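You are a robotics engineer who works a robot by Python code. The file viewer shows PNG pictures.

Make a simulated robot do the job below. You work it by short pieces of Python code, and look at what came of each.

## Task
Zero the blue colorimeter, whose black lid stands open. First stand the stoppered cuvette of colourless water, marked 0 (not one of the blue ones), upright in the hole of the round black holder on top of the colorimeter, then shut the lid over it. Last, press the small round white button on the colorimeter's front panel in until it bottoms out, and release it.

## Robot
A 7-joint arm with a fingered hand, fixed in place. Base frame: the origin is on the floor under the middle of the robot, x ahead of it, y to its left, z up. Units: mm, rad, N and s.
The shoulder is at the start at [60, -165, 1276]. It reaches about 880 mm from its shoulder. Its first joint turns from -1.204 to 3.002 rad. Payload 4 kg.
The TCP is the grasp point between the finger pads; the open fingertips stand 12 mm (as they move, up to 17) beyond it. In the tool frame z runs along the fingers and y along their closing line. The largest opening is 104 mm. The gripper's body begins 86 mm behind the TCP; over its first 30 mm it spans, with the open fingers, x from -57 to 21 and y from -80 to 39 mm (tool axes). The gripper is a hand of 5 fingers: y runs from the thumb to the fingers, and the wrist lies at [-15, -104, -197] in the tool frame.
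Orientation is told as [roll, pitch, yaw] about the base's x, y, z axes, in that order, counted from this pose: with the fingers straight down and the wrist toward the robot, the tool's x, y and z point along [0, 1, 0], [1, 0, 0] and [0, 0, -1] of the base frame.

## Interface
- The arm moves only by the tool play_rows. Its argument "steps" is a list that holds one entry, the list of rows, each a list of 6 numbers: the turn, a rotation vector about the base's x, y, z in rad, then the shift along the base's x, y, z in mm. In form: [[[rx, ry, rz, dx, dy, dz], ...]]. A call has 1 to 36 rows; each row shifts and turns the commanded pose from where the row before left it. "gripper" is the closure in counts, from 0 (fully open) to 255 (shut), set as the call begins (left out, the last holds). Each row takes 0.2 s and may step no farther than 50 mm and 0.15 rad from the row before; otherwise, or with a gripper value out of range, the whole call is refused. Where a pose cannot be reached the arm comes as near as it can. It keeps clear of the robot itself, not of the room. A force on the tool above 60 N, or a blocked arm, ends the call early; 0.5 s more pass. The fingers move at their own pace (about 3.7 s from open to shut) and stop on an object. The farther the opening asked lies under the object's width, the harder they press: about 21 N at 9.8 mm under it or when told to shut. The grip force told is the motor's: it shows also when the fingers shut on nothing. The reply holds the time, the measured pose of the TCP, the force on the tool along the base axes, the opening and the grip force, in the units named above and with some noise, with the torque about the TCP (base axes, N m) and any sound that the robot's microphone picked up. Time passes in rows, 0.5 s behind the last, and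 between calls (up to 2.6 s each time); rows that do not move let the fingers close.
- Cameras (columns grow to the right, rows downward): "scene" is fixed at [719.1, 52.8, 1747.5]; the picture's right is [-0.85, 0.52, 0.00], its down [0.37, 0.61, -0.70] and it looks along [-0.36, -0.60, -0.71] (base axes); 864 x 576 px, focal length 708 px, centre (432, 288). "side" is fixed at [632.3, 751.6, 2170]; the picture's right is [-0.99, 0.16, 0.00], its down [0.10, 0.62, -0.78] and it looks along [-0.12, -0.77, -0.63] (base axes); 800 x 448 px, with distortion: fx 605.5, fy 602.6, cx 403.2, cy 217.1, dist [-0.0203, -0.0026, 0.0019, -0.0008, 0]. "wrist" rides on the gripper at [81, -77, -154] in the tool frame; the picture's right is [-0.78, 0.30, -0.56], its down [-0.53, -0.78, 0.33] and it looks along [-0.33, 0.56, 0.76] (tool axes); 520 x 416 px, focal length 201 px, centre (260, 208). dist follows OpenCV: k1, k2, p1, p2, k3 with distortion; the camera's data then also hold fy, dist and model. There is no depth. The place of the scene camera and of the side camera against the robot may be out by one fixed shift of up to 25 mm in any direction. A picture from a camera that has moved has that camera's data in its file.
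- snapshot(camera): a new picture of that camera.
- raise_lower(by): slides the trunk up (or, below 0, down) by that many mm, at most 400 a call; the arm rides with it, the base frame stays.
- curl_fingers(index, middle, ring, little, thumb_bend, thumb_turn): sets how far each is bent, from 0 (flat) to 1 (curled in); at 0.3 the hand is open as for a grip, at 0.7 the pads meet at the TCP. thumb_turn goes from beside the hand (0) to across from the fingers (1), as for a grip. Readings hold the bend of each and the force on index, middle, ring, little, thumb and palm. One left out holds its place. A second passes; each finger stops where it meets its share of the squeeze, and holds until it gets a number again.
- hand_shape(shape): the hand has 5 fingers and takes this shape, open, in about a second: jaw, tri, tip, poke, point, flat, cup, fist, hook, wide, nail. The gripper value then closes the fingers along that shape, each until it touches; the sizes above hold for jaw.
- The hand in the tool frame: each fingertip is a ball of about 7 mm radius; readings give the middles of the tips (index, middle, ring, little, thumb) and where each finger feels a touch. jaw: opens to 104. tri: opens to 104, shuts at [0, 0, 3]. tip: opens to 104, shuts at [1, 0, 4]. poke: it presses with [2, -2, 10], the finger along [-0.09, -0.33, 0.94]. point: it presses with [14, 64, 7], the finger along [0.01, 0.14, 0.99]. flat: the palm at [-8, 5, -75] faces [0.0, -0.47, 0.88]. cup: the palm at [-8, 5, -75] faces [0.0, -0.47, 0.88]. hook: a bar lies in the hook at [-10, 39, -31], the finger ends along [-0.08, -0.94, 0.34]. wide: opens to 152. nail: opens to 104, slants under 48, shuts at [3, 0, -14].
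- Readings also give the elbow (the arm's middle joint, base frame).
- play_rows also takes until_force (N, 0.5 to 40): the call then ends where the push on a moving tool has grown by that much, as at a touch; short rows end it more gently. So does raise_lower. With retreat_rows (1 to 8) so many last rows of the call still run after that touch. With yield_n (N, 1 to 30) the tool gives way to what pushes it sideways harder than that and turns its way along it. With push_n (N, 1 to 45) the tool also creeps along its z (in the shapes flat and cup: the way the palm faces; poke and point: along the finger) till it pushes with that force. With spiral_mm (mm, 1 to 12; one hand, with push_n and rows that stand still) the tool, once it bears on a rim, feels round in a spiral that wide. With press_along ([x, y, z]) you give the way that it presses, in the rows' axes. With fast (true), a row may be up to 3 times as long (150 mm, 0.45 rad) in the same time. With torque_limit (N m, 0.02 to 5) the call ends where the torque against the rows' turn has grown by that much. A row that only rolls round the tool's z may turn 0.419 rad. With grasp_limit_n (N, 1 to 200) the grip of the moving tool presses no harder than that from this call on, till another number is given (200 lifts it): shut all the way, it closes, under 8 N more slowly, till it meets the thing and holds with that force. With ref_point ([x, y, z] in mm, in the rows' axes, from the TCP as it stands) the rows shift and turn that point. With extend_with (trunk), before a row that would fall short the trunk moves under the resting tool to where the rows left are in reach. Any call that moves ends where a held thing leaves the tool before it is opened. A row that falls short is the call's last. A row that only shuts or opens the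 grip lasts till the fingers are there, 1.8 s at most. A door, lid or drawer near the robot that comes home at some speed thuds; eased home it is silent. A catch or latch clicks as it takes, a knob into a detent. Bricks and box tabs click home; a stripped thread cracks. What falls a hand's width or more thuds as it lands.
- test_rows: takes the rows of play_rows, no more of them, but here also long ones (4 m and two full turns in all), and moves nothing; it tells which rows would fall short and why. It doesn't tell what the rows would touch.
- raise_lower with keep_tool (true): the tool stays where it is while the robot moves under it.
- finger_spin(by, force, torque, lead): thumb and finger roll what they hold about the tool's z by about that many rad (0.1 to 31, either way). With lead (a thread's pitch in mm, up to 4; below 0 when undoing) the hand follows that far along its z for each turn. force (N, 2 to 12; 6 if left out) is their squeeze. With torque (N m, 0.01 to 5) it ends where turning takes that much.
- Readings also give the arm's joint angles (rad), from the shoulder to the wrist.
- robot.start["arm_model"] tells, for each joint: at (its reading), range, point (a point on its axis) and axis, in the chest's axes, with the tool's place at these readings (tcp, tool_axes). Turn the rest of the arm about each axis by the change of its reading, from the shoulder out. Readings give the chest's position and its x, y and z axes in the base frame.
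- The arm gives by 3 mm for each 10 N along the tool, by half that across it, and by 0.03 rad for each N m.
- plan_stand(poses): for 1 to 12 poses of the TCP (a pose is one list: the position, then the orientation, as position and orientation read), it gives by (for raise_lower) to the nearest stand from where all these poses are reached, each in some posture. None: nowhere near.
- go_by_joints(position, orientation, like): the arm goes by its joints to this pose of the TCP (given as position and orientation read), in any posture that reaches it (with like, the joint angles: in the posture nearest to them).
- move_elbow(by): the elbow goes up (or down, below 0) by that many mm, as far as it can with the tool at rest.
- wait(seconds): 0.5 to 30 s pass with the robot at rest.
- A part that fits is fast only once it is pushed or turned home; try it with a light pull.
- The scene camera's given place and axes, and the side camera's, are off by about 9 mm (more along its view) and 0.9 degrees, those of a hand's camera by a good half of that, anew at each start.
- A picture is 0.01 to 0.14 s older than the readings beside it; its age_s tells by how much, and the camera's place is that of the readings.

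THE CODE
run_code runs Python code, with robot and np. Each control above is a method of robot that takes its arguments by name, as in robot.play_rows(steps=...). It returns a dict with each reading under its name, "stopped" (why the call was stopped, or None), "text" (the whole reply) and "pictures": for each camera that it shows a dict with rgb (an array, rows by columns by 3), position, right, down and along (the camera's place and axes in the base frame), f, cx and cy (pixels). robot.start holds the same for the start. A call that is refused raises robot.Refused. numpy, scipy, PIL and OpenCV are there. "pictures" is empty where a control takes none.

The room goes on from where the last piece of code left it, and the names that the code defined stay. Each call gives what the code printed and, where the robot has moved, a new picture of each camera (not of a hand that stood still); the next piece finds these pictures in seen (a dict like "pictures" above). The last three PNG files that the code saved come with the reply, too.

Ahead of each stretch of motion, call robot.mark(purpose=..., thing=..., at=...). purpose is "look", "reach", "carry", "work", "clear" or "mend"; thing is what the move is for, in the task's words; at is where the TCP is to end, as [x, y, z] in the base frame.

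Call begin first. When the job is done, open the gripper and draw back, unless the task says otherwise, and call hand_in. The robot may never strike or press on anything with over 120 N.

Request:
begin()

```text
The code runs in /workdir/runs/start0.
time_s: 0.0
position: [515.4, -83.2, 1305.1]
orientation: [0.003, 0.001, 0.0]
force: [1.0, -0.4, 0.5]
wrist_torque: [0.0, 0.04, -0.01]
opening: 103.7
grip_force: 0.1
shape: jaw
bend: [0.3, 0.3, 0.3, 0.3, 0.3, 0.97]
finger forces: [0.0, 0.1, 0.0, 0.0, 0.0, 0.0]
fingertips: [[6.6, 57.7, 2.7], [-11.3, 59.7, 4.2], [-27.5, 58.2, -1.0], [-42.9, 57.2, -18.8], [0.4, -59.5, 1.9]]
joint angles: [2.241, 0.728, -1.681, 1.876, -1.585, 1.475, -1.993]
elbow: [269.3, -377.7, 1440.1]
trunk travel left (down, up): [-771.0, 139.0]
chest position: [3.5, -3.3, 1274.9]
chest axes: [[1.0, 0.0, -0.0024], [0.0, 1.0, 0.0024], [0.0024, -0.0024, 1.0]]
at 0 s; pictures: scene, wrist, side
```

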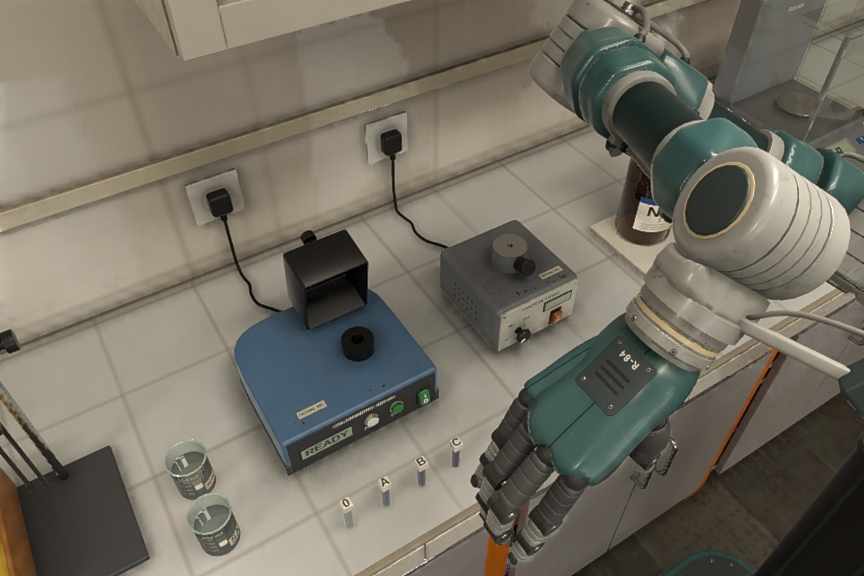

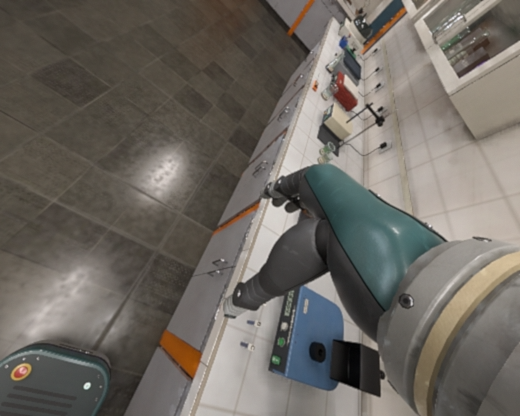

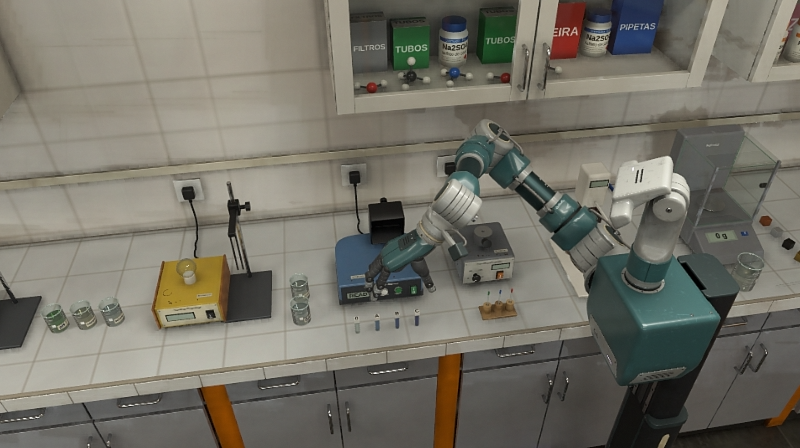

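```python
import json, os
from PIL import Image
import cv2
s=robot.start
print(s.keys())
for k,v in s.items():
    if k not in('pictures','text'): print(k,v)
for c,p in s['pictures'].items():
    print(c,{k:(v if k!='rgb' else v.shape) for k,v in p.items()})
def crop(p,box,sc,name):
    im=Image.fromarray(p['rgb'] if isinstance(p,dict) else p).crop(box)
    im=im.resize((im.width*sc,im.height*sc),Image.BICUBIC); im.save(name)
P0=s['pictures']
crop(P0['scene'],(220,210,500,550),4,'a.png')
crop(P0['side'],(310,180,470,350),7,'b.png')
crop(P0['wrist'],(210,260,410,416),6,'c.png')
print(os.listdir('.'))
```

```text
dict_keys(['stopped', 'text', 'time_s', 'position', 'orientation', 'force', 'wrist_torque', 'opening', 'grip_force', 'shape', 'bend', 'finger forces', 'fingertips', 'joint angles', 'elbow', 'trunk travel left (down, up)', 'chest position', 'chest axes', 'pictures', 'arm_model'])
stopped None
time_s 0.0
position [515.4, -83.2, 1305.1]
orientation [0.003, 0.001, 0.0]
force [1.0, -0.4, 0.5]
wrist_torque [0.0, 0.04, -0.01]
opening 103.7
grip_force 0.1
shape jaw
bend [0.3, 0.3, 0.3, 0.3, 0.3, 0.97]
finger forces [0.0, 0.1, 0.0, 0.0, 0.0, 0.0]
fingertips [[6.6, 57.7, 2.7], [-11.3, 59.7, 4.2], [-27.5, 58.2, -1.0], [-42.9, 57.2, -18.8], [0.4, -59.5, 1.9]]
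joint angles [2.241, 0.728, -1.681, 1.876, -1.585, 1.475, -1.993]
elbow [269.3, -377.7, 1440.1]
trunk travel left (down, up) [-771.0, 139.0]
chest position [3.5, -3.3, 1274.9]
chest axes [[1.0, 0.0, -0.0024], [0.0, 1.0, 0.0024], [0.0024, -0.0024, 1.0]]
arm_model {'at': [2.2403, 0.7271, -1.68145, 1.87693, -1.58424, 1.4755, -1.99282], 'range': [[-1.15192, 2.96706], [-0.40143, 2.56563], [-2.56563, 2.56563], [0.03491, 2.51327], [-2.86234, 2.86234], [-2.00713, 2.00713], [-3.00197, 3.00197]], 'point': [[57.0, -91.9, 0.3], [57.0, -161.9, 0.4], [116.6, -229.6, 48.0], [267.5, -372.7, 165.5], [321.4, -287.8, 193.5], [404.6, -90.1, 229.9], [437.8, -90.2, 186.1]], 'axis': [[0.0, -1.0, 0.0024], [0.6224, -0.0019, -0.7827], [0.5848, -0.6636, 0.4666], [-0.5611, 0.0845, 0.8234], [0.3824, 0.9087, 0.1673], [-0.7265, 0.4075, -0.5532], [0.6047, -0.003, -0.7964]], 'slides': [False, False, False, False, False, False, False], 'tcp': [509.7, -75.8, 33.0], 'tool_axes': [[0.0001, 1.0, -0.0038], [1.0, -0.0001, 0.0036], [0.0036, -0.0038, -1.0]]}
scene {'position': array([ 719.1,   52.8, 1747.5]), 'right': array([-0.855 ,  0.5186,  0.    ]), 'down': array([ 0.3702,  0.6104, -0.7002]), 'along': array([-0.3631, -0.5987, -0.7139]), 'f': 707.5, 'cx': 432.0, 'cy': 288.0, 'age_s': 0.08, 'rgb': (576, 864, 3)}
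wrist {'position': array([ 4.3910e+02, -1.4000e+00,  1.4597e+03]), 'right': array([ 0.2953, -0.7768,  0.5563]), 'down': array([-0.7773, -0.5338, -0.333 ]), 'along': array([ 0.5555, -0.3341, -0.7615]), 'f': 200.7, 'cx': 260.0, 'cy': 208.0, 'age_s': 0.039, 'rgb': (416, 520, 3)}
side {'position': array([ 632.3,  751.6, 2170. ]), 'right': array([-0.9874,  0.1582,  0.    ]), 'down': array([ 0.1  ,  0.624, -0.775]), 'along': array([-0.1226, -0.7653, -0.6319]), 'f': 605.5, 'cx': 403.2, 'cy': 217.1, 'fy': 602.6, 'dist': array([-0.0203, -0.0026,  0.0019, -0.0008,  0.    ]), 'model': 'radial', 'age_s': 0.084, 'rgb': (448, 800, 3)}
['now.json', '.link', '.new', 'a.png', '.mark', 'c.png', '.shown', 'printed.txt', 'pics', 'b.png']
at 0 s; pictures: a.png, b.png, c.png
```

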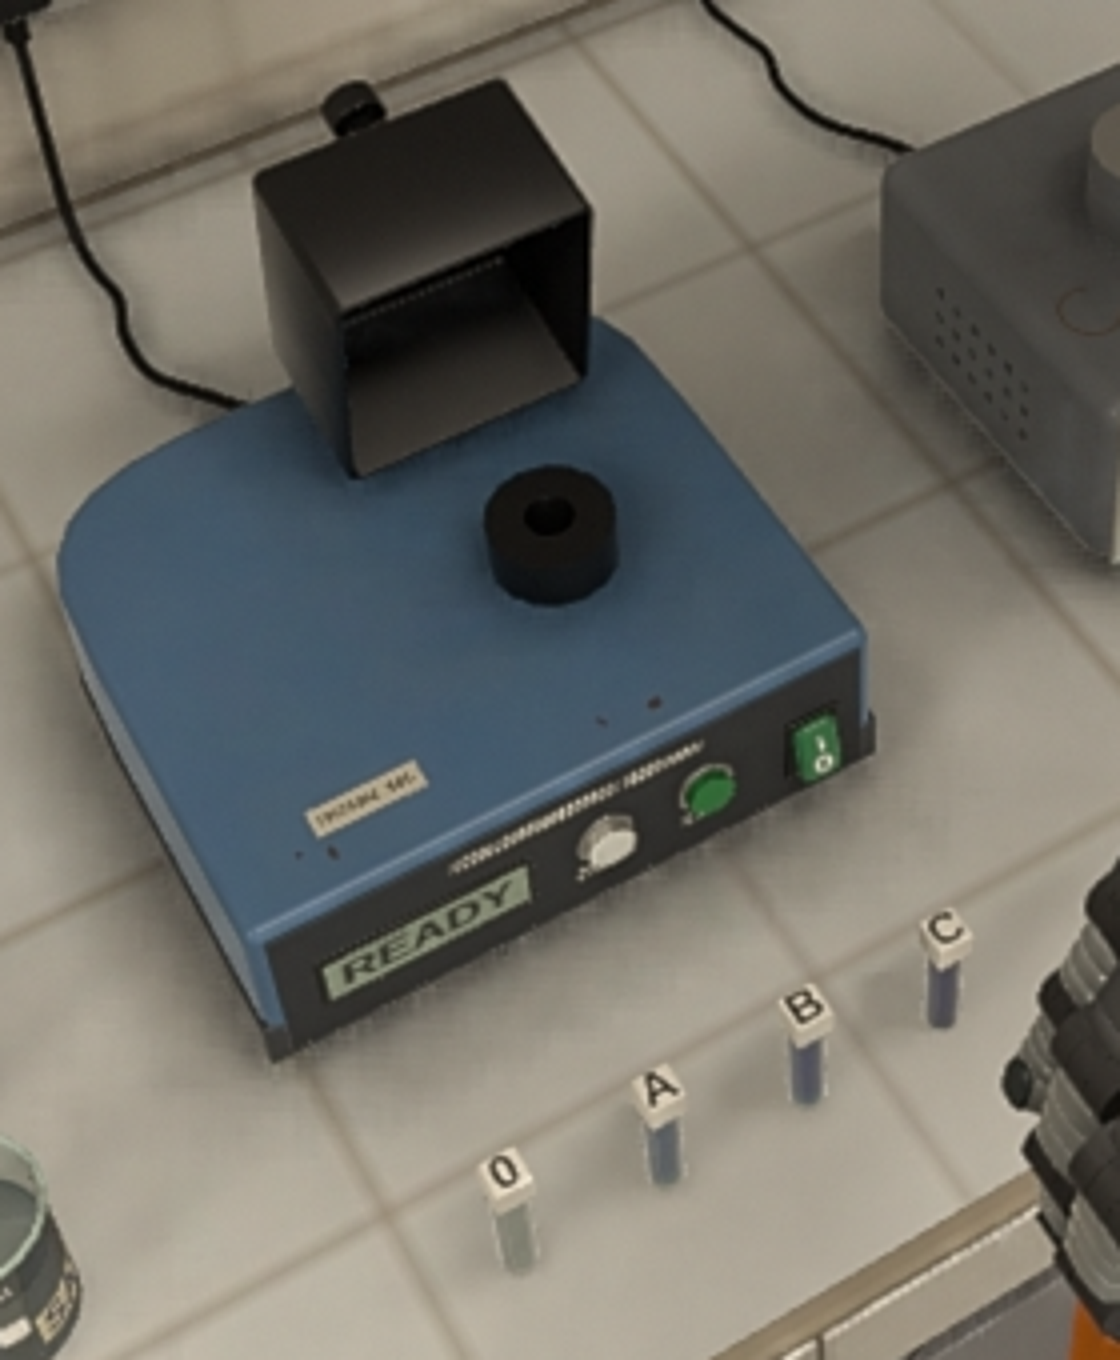

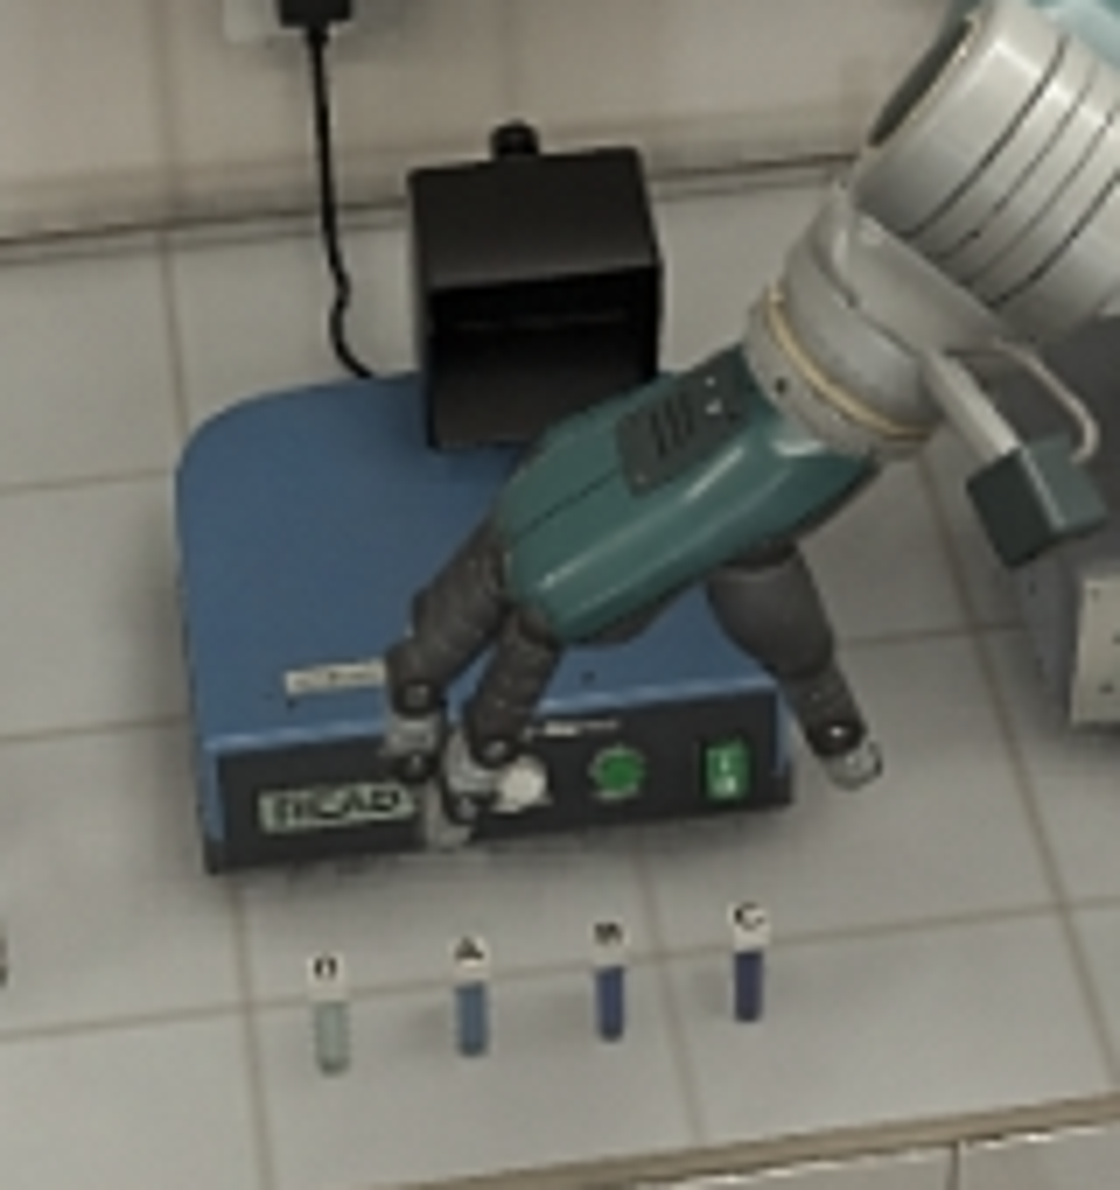

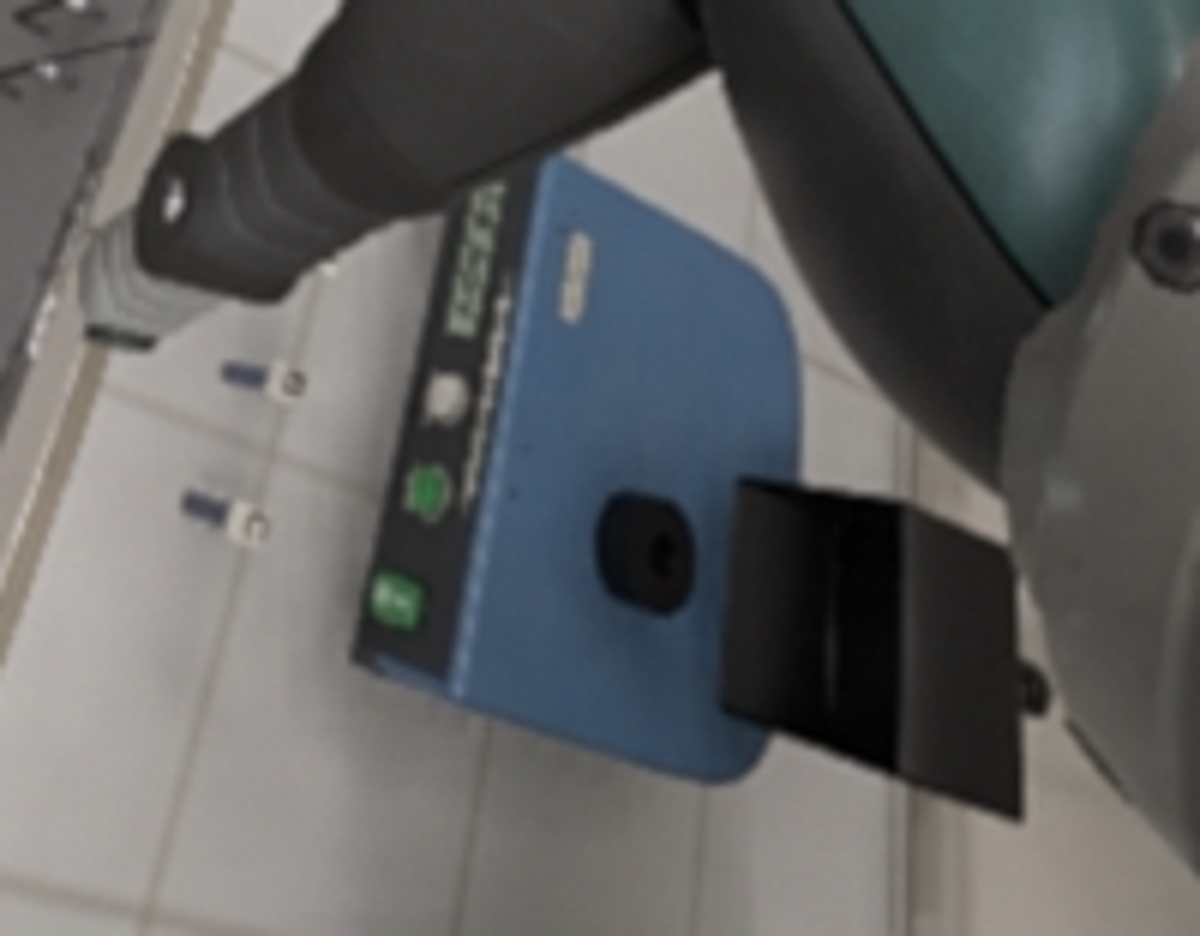

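```python
def snap(c,n=6):
    L=[]
    for i in range(n):
        r=robot.snapshot(camera=c); L.append(r['pictures'][c])
    p=dict(L[-1]); p['rgb']=np.mean([l['rgb'].astype(float) for l in L],0).round().astype(np.uint8)
    for k in('position','right','down','along'): p[k]=np.mean([l[k] for l in L],0)
    return p
A={c:snap(c) for c in('scene','side','wrist')}
def ray(p,uv):
    u,v=uv
    fy=p.get('fy',p['f'])
    if 'dist' in p and p['dist'] is not None:
        K=np.array([[p['f'],0,p['cx']],[0,fy,p['cy']],[0,0,1]])
        x,y=cv2.undistortPoints(np.array([[[u,v]]],float),K,np.array(p['dist'])).ravel()
    else: x,y=(u-p['cx'])/p['f'],(v-p['cy'])/fy
    d=x*np.array(p['right'])+y*np.array(p['down'])+np.array(p['along'])
    return np.array(p['position'],float),d/np.linalg.norm(d)
def proj(p,X):
    X=np.atleast_2d(np.array(X,float))-p['position']
    c=np.stack([X@p['right'],X@p['down'],X@p['along']],1)
    fy=p.get('fy',p['f'])
    K=np.array([[p['f'],0,p['cx']],[0,fy,p['cy']],[0,0,1]])
    uv,_=cv2.projectPoints(c,np.zeros(3),np.zeros(3),K,np.array(p.get('dist',np.zeros(5)),float))
    return uv.reshape(-1,2).squeeze()
def tri(obs):
    M=np.zeros((3,3));b=np.zeros(3)
    R=[ray(p,uv) for p,uv in obs]
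    for o,d in R:
        Q=np.eye(3)-np.outer(d,d);M+=Q;b+=Q@o
    X=np.linalg.solve(M,b)
    return X,[round(float(np.linalg.norm(np.cross(X-o,d))),1) for o,d in R]
def onz(p,uv,z):
    o,d=ray(p,uv);return o+d*(z-o[2])/d[2]
from PIL import ImageDraw
def gcrop(p,box,sc,name,step=10,gam=1.0,pts=None,lines=None):
    a=p['rgb'] if isinstance(p,dict) else p
    a=(255*(a/255.)**gam).astype(np.uint8)
    im=Image.fromarray(a).crop(box)
    im=im.resize((im.width*sc,im.height*sc),Image.BICUBIC)
    d=ImageDraw.Draw(im)
    # continuous coords: pixel i spans [i,i+1]
    for x in range((box[0]//step+1)*step,box[2],step):
        X=(x-box[0])*sc; d.line([X,0,X,8],fill=(255,255,0)); d.text((X+2,8),str(x),fill=(255,255,0))
        for y in range((box[1]//step+1)*step,box[3],step):
            Y=(y-box[1])*sc; d.point([X,Y],fill=(255,255,0))
    for y in range((box[1]//step+1)*step,box[3],step):
        Y=(y-box[1])*sc; d.line([0,Y,8,Y],fill=(255,255,0)); d.text((10,Y-5),str(y),fill=(255,255,0))
    if pts is not None:
        for u,v in np.atleast_2d(pts):
            X=(u-box[0])*sc;Y=(v-box[1])*sc; d.ellipse([X-2,Y-2,X+2,Y+2],outline=(255,0,0))
    if lines is not None:
        for L in lines:
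            d.line([((u-box[0])*sc,(v-box[1])*sc) for u,v in L],fill=(0,255,0))
    im.save(name)
sc=lambda x,y:(220+x/4,210+y/4)
sd=lambda x,y:(310+x/7,180+y/7)
wr=lambda x,y:(210+x/6,260+y/6)
F={'0top':(sc(503,1170),sd(327,968),None),'Atop':(sc(657,1086),sd(469,950),None),'Btop':(sc(804,1005),sd(609,932),wr(292,383)),'Ctop':(sc(945,928),sd(749,915),wr(255,526)),
'hole':(sc(549,515),None,wr(662,555)),'white':(sc(612,848),sd(520,785),wr(442,398)),'green':(sc(712,795),sd(617,772),wr(424,492)),
'lidFL':(sc(343,315),sd(430,287),wr(905,503)),'lidFR':(sc(591,208),sd(660,265),wr(897,775)),'lidBL':(sc(255,177),sd(410,172),None),'lidBR':(sc(503,78),sd(638,148),wr(1022,822)),
'hingeL':(sc(356,478),sd(431,449),wr(738,480)),'hingeR':(sc(586,378),None,wr(722,710)),'knob':(sc(353,105),sd(514,140),wr(1030,688)),
'TFL':(sc(252,935),sd(210,745),wr(552,158)),'TFR':(sc(864,632),None,wr(457,695)),'BFL':(sc(275,1063),sd(208,873),None),'BFR':(sc(875,750),sd(792,803),wr(352,660)),
'0bot':(sc(519,1265),sd(333,1068),None),'Cbot':(sc(940,1020),sd(747,1017),wr(190,503))}
for k,v in F.items():
    ob=[(A[c],uv) for c,uv in zip(('scene','side','wrist'),v) if uv is not None]
    X,e=tri(ob)
    out=f"{k:7s} all {X.round(1)} {e}"
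    if v[1] is not None and v[2] is not None: 
        out+=f"  sc+side {tri(ob[:2])[0].round(1)}  sc+wr {tri([ob[0],ob[2]])[0].round(1)} sd+wr {tri(ob[1:])[0].round(1)}"
    print(out)
gcrop(A['scene'],(325,425,475,540),8,'a.png')
gcrop(A['scene'],(270,220,400,375),8,'b.png',gam=0.55)
```

```text
0top    all [ 580.1 -401.5  864.4] [0.8, 0.8]
Atop    all [ 521.8 -400.6  866.5] [1.4, 1.4]
Btop    all [ 484.2 -354.4  933.1] [12.1, 14.6, 12.8]  sc+side [ 464.1 -399.6  869.1]  sc+wr [ 491.9 -345.6  957.8] sd+wr [ 485.3 -311.4  979.2]
Ctop    all [ 427.4 -361.6  923.3] [11.0, 13.8, 13.7]  sc+side [ 406.1 -398.9  870.7]  sc+wr [ 438.1 -348.2  954.5] sd+wr [ 432.9 -318.1  971.1]
hole    all [ 482.9 -536.5  999.1] [7.1, 7.1]
white   all [ 506.7 -443.6  927.9] [11.2, 14.7, 11.1]  sc+side [ 487.2 -501.2  854.2]  sc+wr [ 513.  -437.7  945.1] sd+wr [ 505.6 -383.6  987.2]
green   all [ 466.1 -449.   922.5] [10.6, 14.2, 11.8]  sc+side [ 445.1 -500.3  857. ]  sc+wr [ 473.7 -440.2  943.1] sd+wr [ 469.1 -379.5  992.7]
lidFL   all [ 524.  -568.6 1090.1] [10.7, 15.1, 7.9]  sc+side [ 501.2 -668.2  998.1]  sc+wr [ 529.9 -575.8 1090.7] sd+wr [ 519.1 -491.5 1140.7]
lidFR   all [ 428.7 -584.5 1077.1] [10.0, 16.2, 10.5]  sc+side [ 400.3 -662.7 1004.4]  sc+wr [ 435.7 -585.4 1083.3] sd+wr [ 436.8 -463.6 1160.2]
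lidBL   all [ 499.8 -754.5  996.6] [4.3, 4.3]
lidBR   all [ 429.4 -644.4 1092.4] [10.2, 17.1, 10.0]  sc+side [ 398.1 -740.  1010.7]  sc+wr [ 436.3 -648.9 1095.9] sd+wr [ 435.3 -537.1 1158.7]
hingeL  all [ 523.4 -595.   981.5] [11.3, 15.7, 8.7]  sc+side [ 501.  -693.   881.6]  sc+wr [ 529.  -598.2  986.7] sd+wr [ 519.4 -505.7 1050. ]
hingeR  all [ 435.7 -602.2  984.2] [5.6, 5.6]
knob    all [ 478.  -663.4 1087.7] [10.6, 15.8, 8.3]  sc+side [ 450.2 -772.   996.7]  sc+wr [ 483.8 -671.8 1088. ] sd+wr [ 477.6 -574.7 1140.6]
TFL     all [ 628. -445.  972.] [12.2, 15.1, 8.3]  sc+side [ 617.5 -522.7  876.2]  sc+wr [ 632.3 -446.4  980.2] sd+wr [ 620.1 -405.  1005.6]
TFR     all [ 407.4 -451.5  976.1] [7.7, 7.7]
BFL     all [ 623.7 -512.3  808.8] [0.3, 0.3]
BFR     all [ 390.1 -467.7  871.8] [10.1, 15.0, 14.4]  sc+side [ 365.7 -511.7  813.6]  sc+wr [ 403.1 -449.2  907. ] sd+wr [ 402.1 -391.5  953.2]
0bot    all [ 581.7 -395.2  809.3] [0.1, 0.1]
Cbot    all [ 426.7 -364.   860.1] [11.0, 13.7, 13.9]  sc+side [ 405.8 -400.1  805.9]  sc+wr [ 438.1 -348.2  898.6] sd+wr [ 431.3 -332.6  894.8]
at 0 s; pictures: a.png, b.png
```

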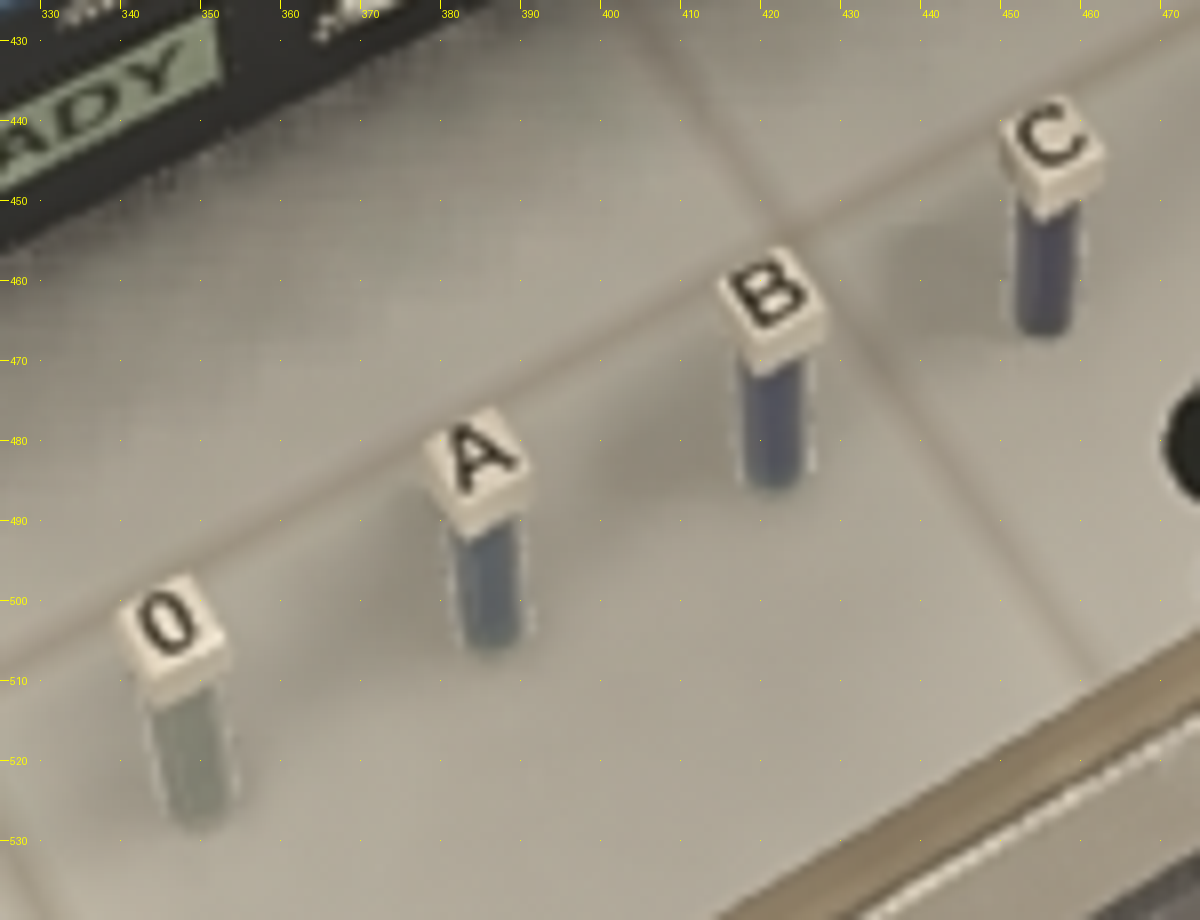

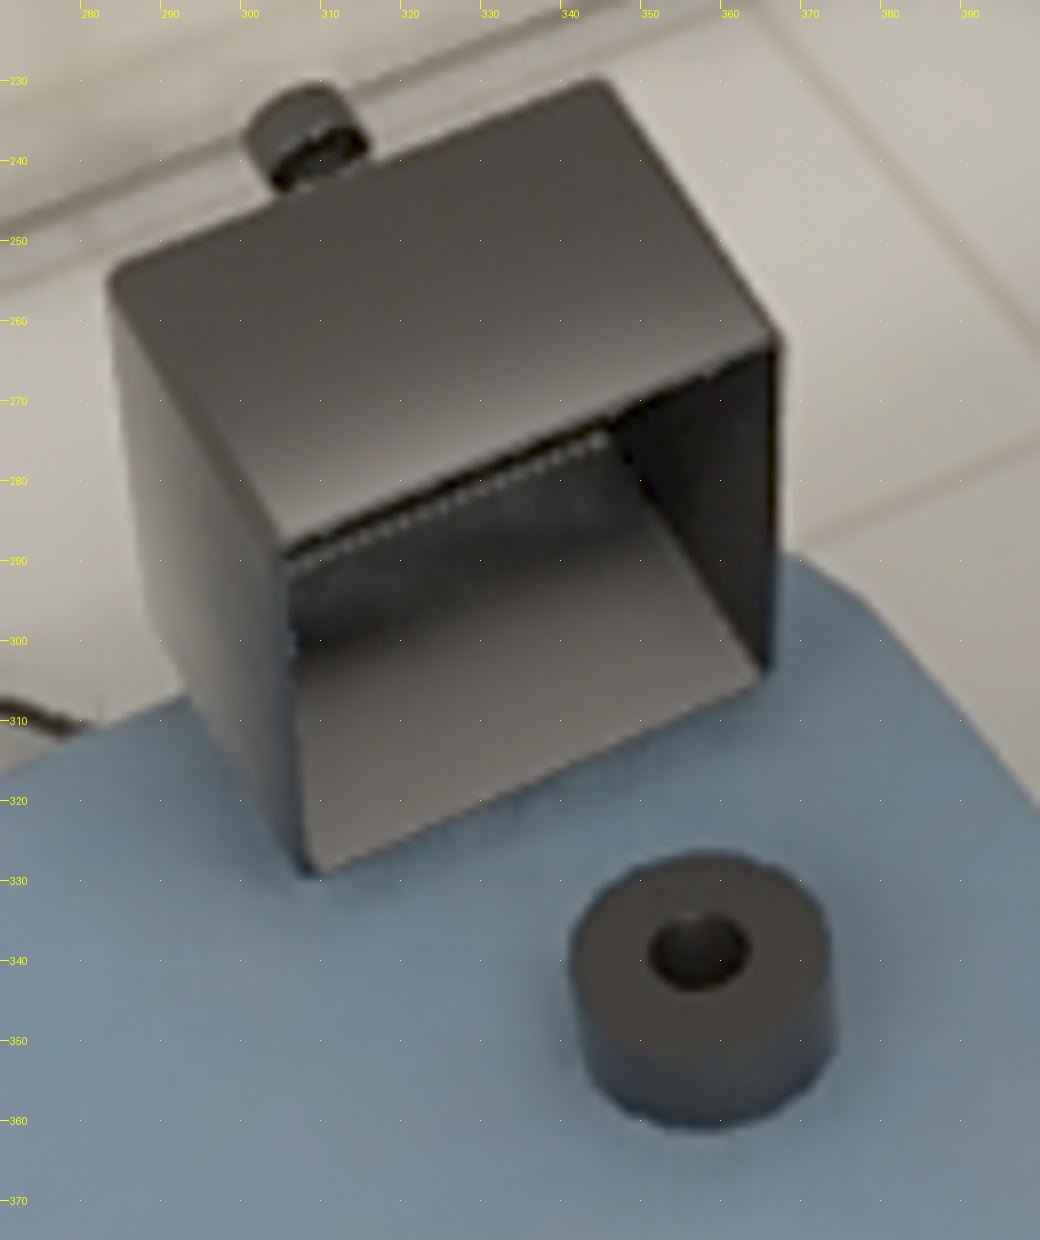

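```python
from scipy.spatial.transform import Rotation as Rot
R0=np.array([[0,1,0],[1,0,0],[0,0,-1]],float).T
def Rof(o): return Rot.from_euler('xyz',o).as_matrix()@R0
def oof(R): return Rot.from_matrix(R@R0.T).as_euler('xyz')
def tips(r): return np.array(r['position'])+np.array(r['fingertips'])@Rof(r['orientation']).T
T=tips(s);print(T)
gcrop(A['scene'],(460,380,700,576),5,'a.png',pts=proj(A['scene'],T),gam=0.7)
gcrop(A['side'],(350,220,480,310),9,'b.png',pts=proj(A['side'],T),gam=0.7)
gcrop(A['wrist'],(200,150,360,330),7,'c.png',pts=proj(A['wrist'],T),gam=0.7)
Rw=Rof(s['orientation']); p=s['pictures']['wrist']
print(Rw.T@(p['position']-s['position']),[Rw.T@p[k] for k in('right','down','along')])
r=robot.snapshot(camera='wrist');print({k:v for k,v in r.items() if k!='pictures'})
```

```text
[[ 573.09729096  -76.59192971 1302.36211347]
 [ 575.09573627  -94.48734917 1300.80642108]
 [ 573.6008884  -110.70287625 1305.95929517]
 [ 572.61864261 -126.15620687 1323.71400627]
 [ 455.89813096  -82.79430181 1303.26070949]]
[  82.26320207  -76.45456182 -154.27752773] [array([-0.77512672,  0.29474355, -0.55892291]), array([-0.53479893, -0.77696661,  0.33217423]), array([-0.33638133,  0.55626122,  0.7599384 ])]
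{'stopped': None, 'text': 'taken', 'taken': ''}
at 0 s; pictures: a.png, b.png, c.png
```

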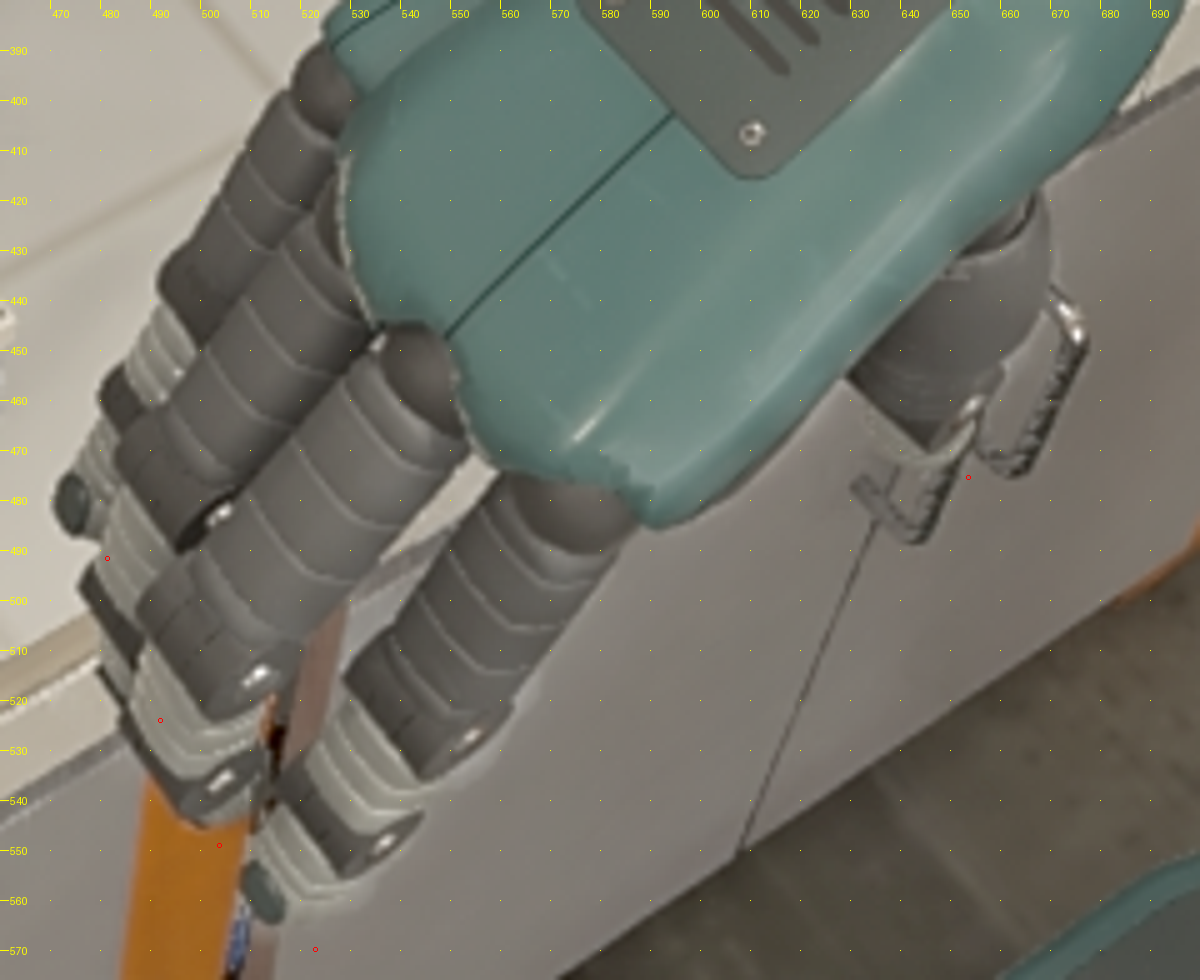

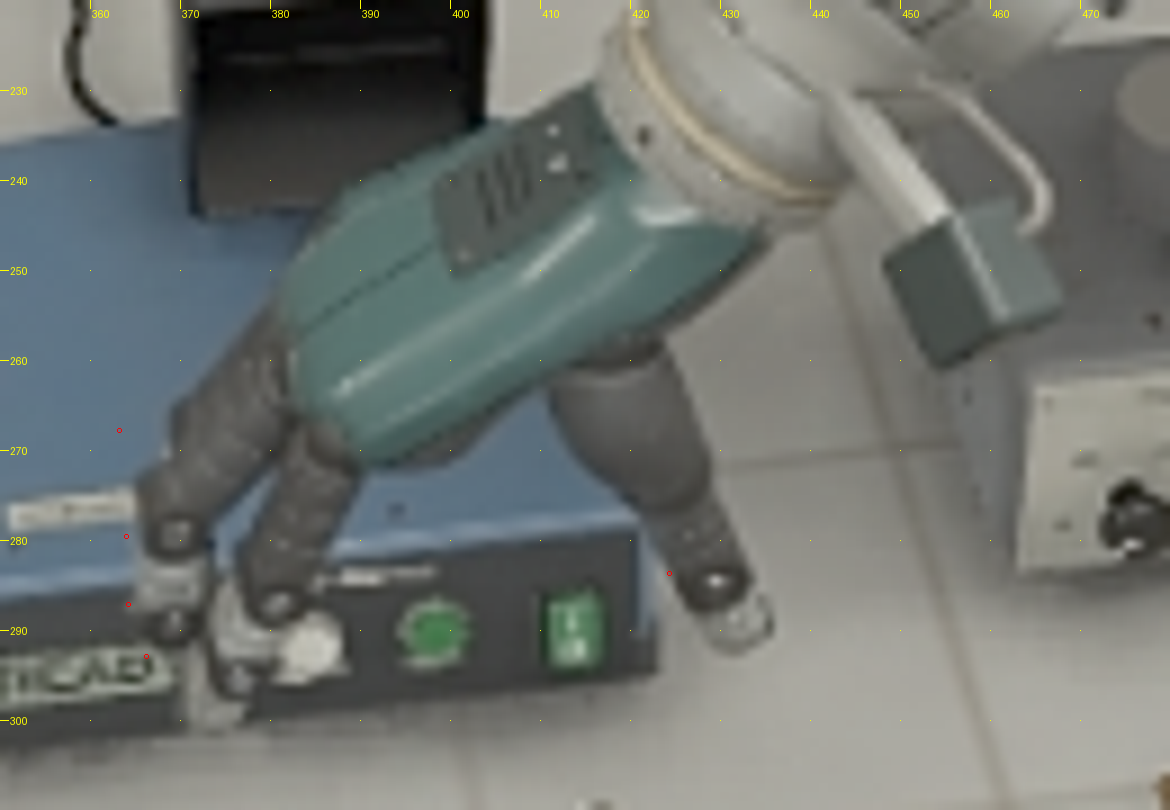

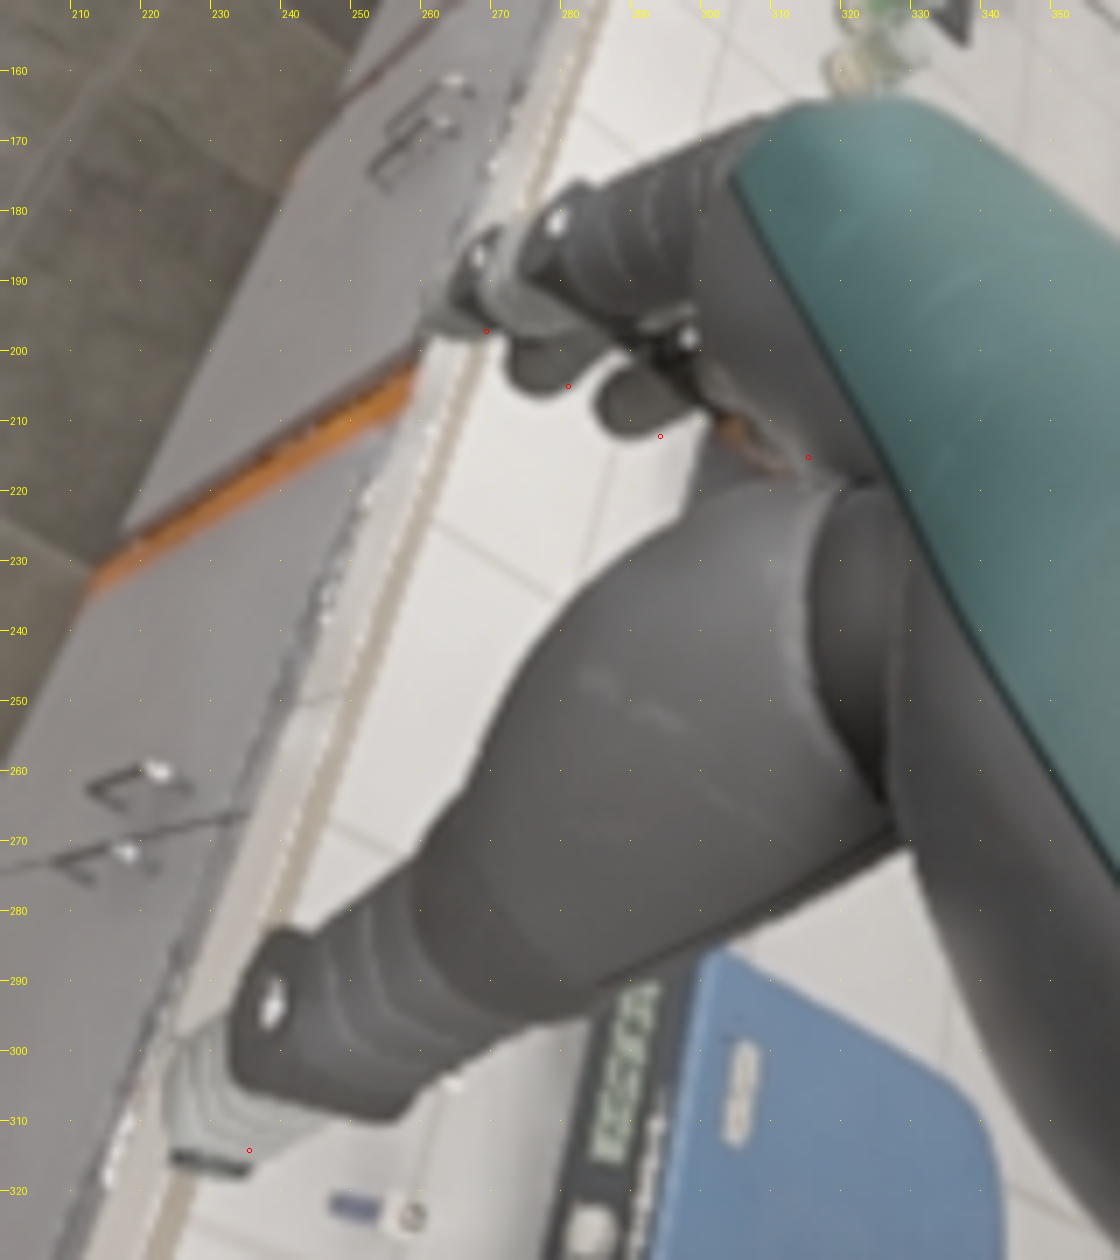

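```python
gcrop(A['scene'],(0,100,660,576),2,'a.png',step=50)
gcrop(A['side'],(200,130,620,400),4,'b.png',step=20)
gcrop(A['wrist'],(160,100,460,416),4,'c.png',step=20)
```

```text
at 0 s; pictures: a.png, b.png, c.png
```

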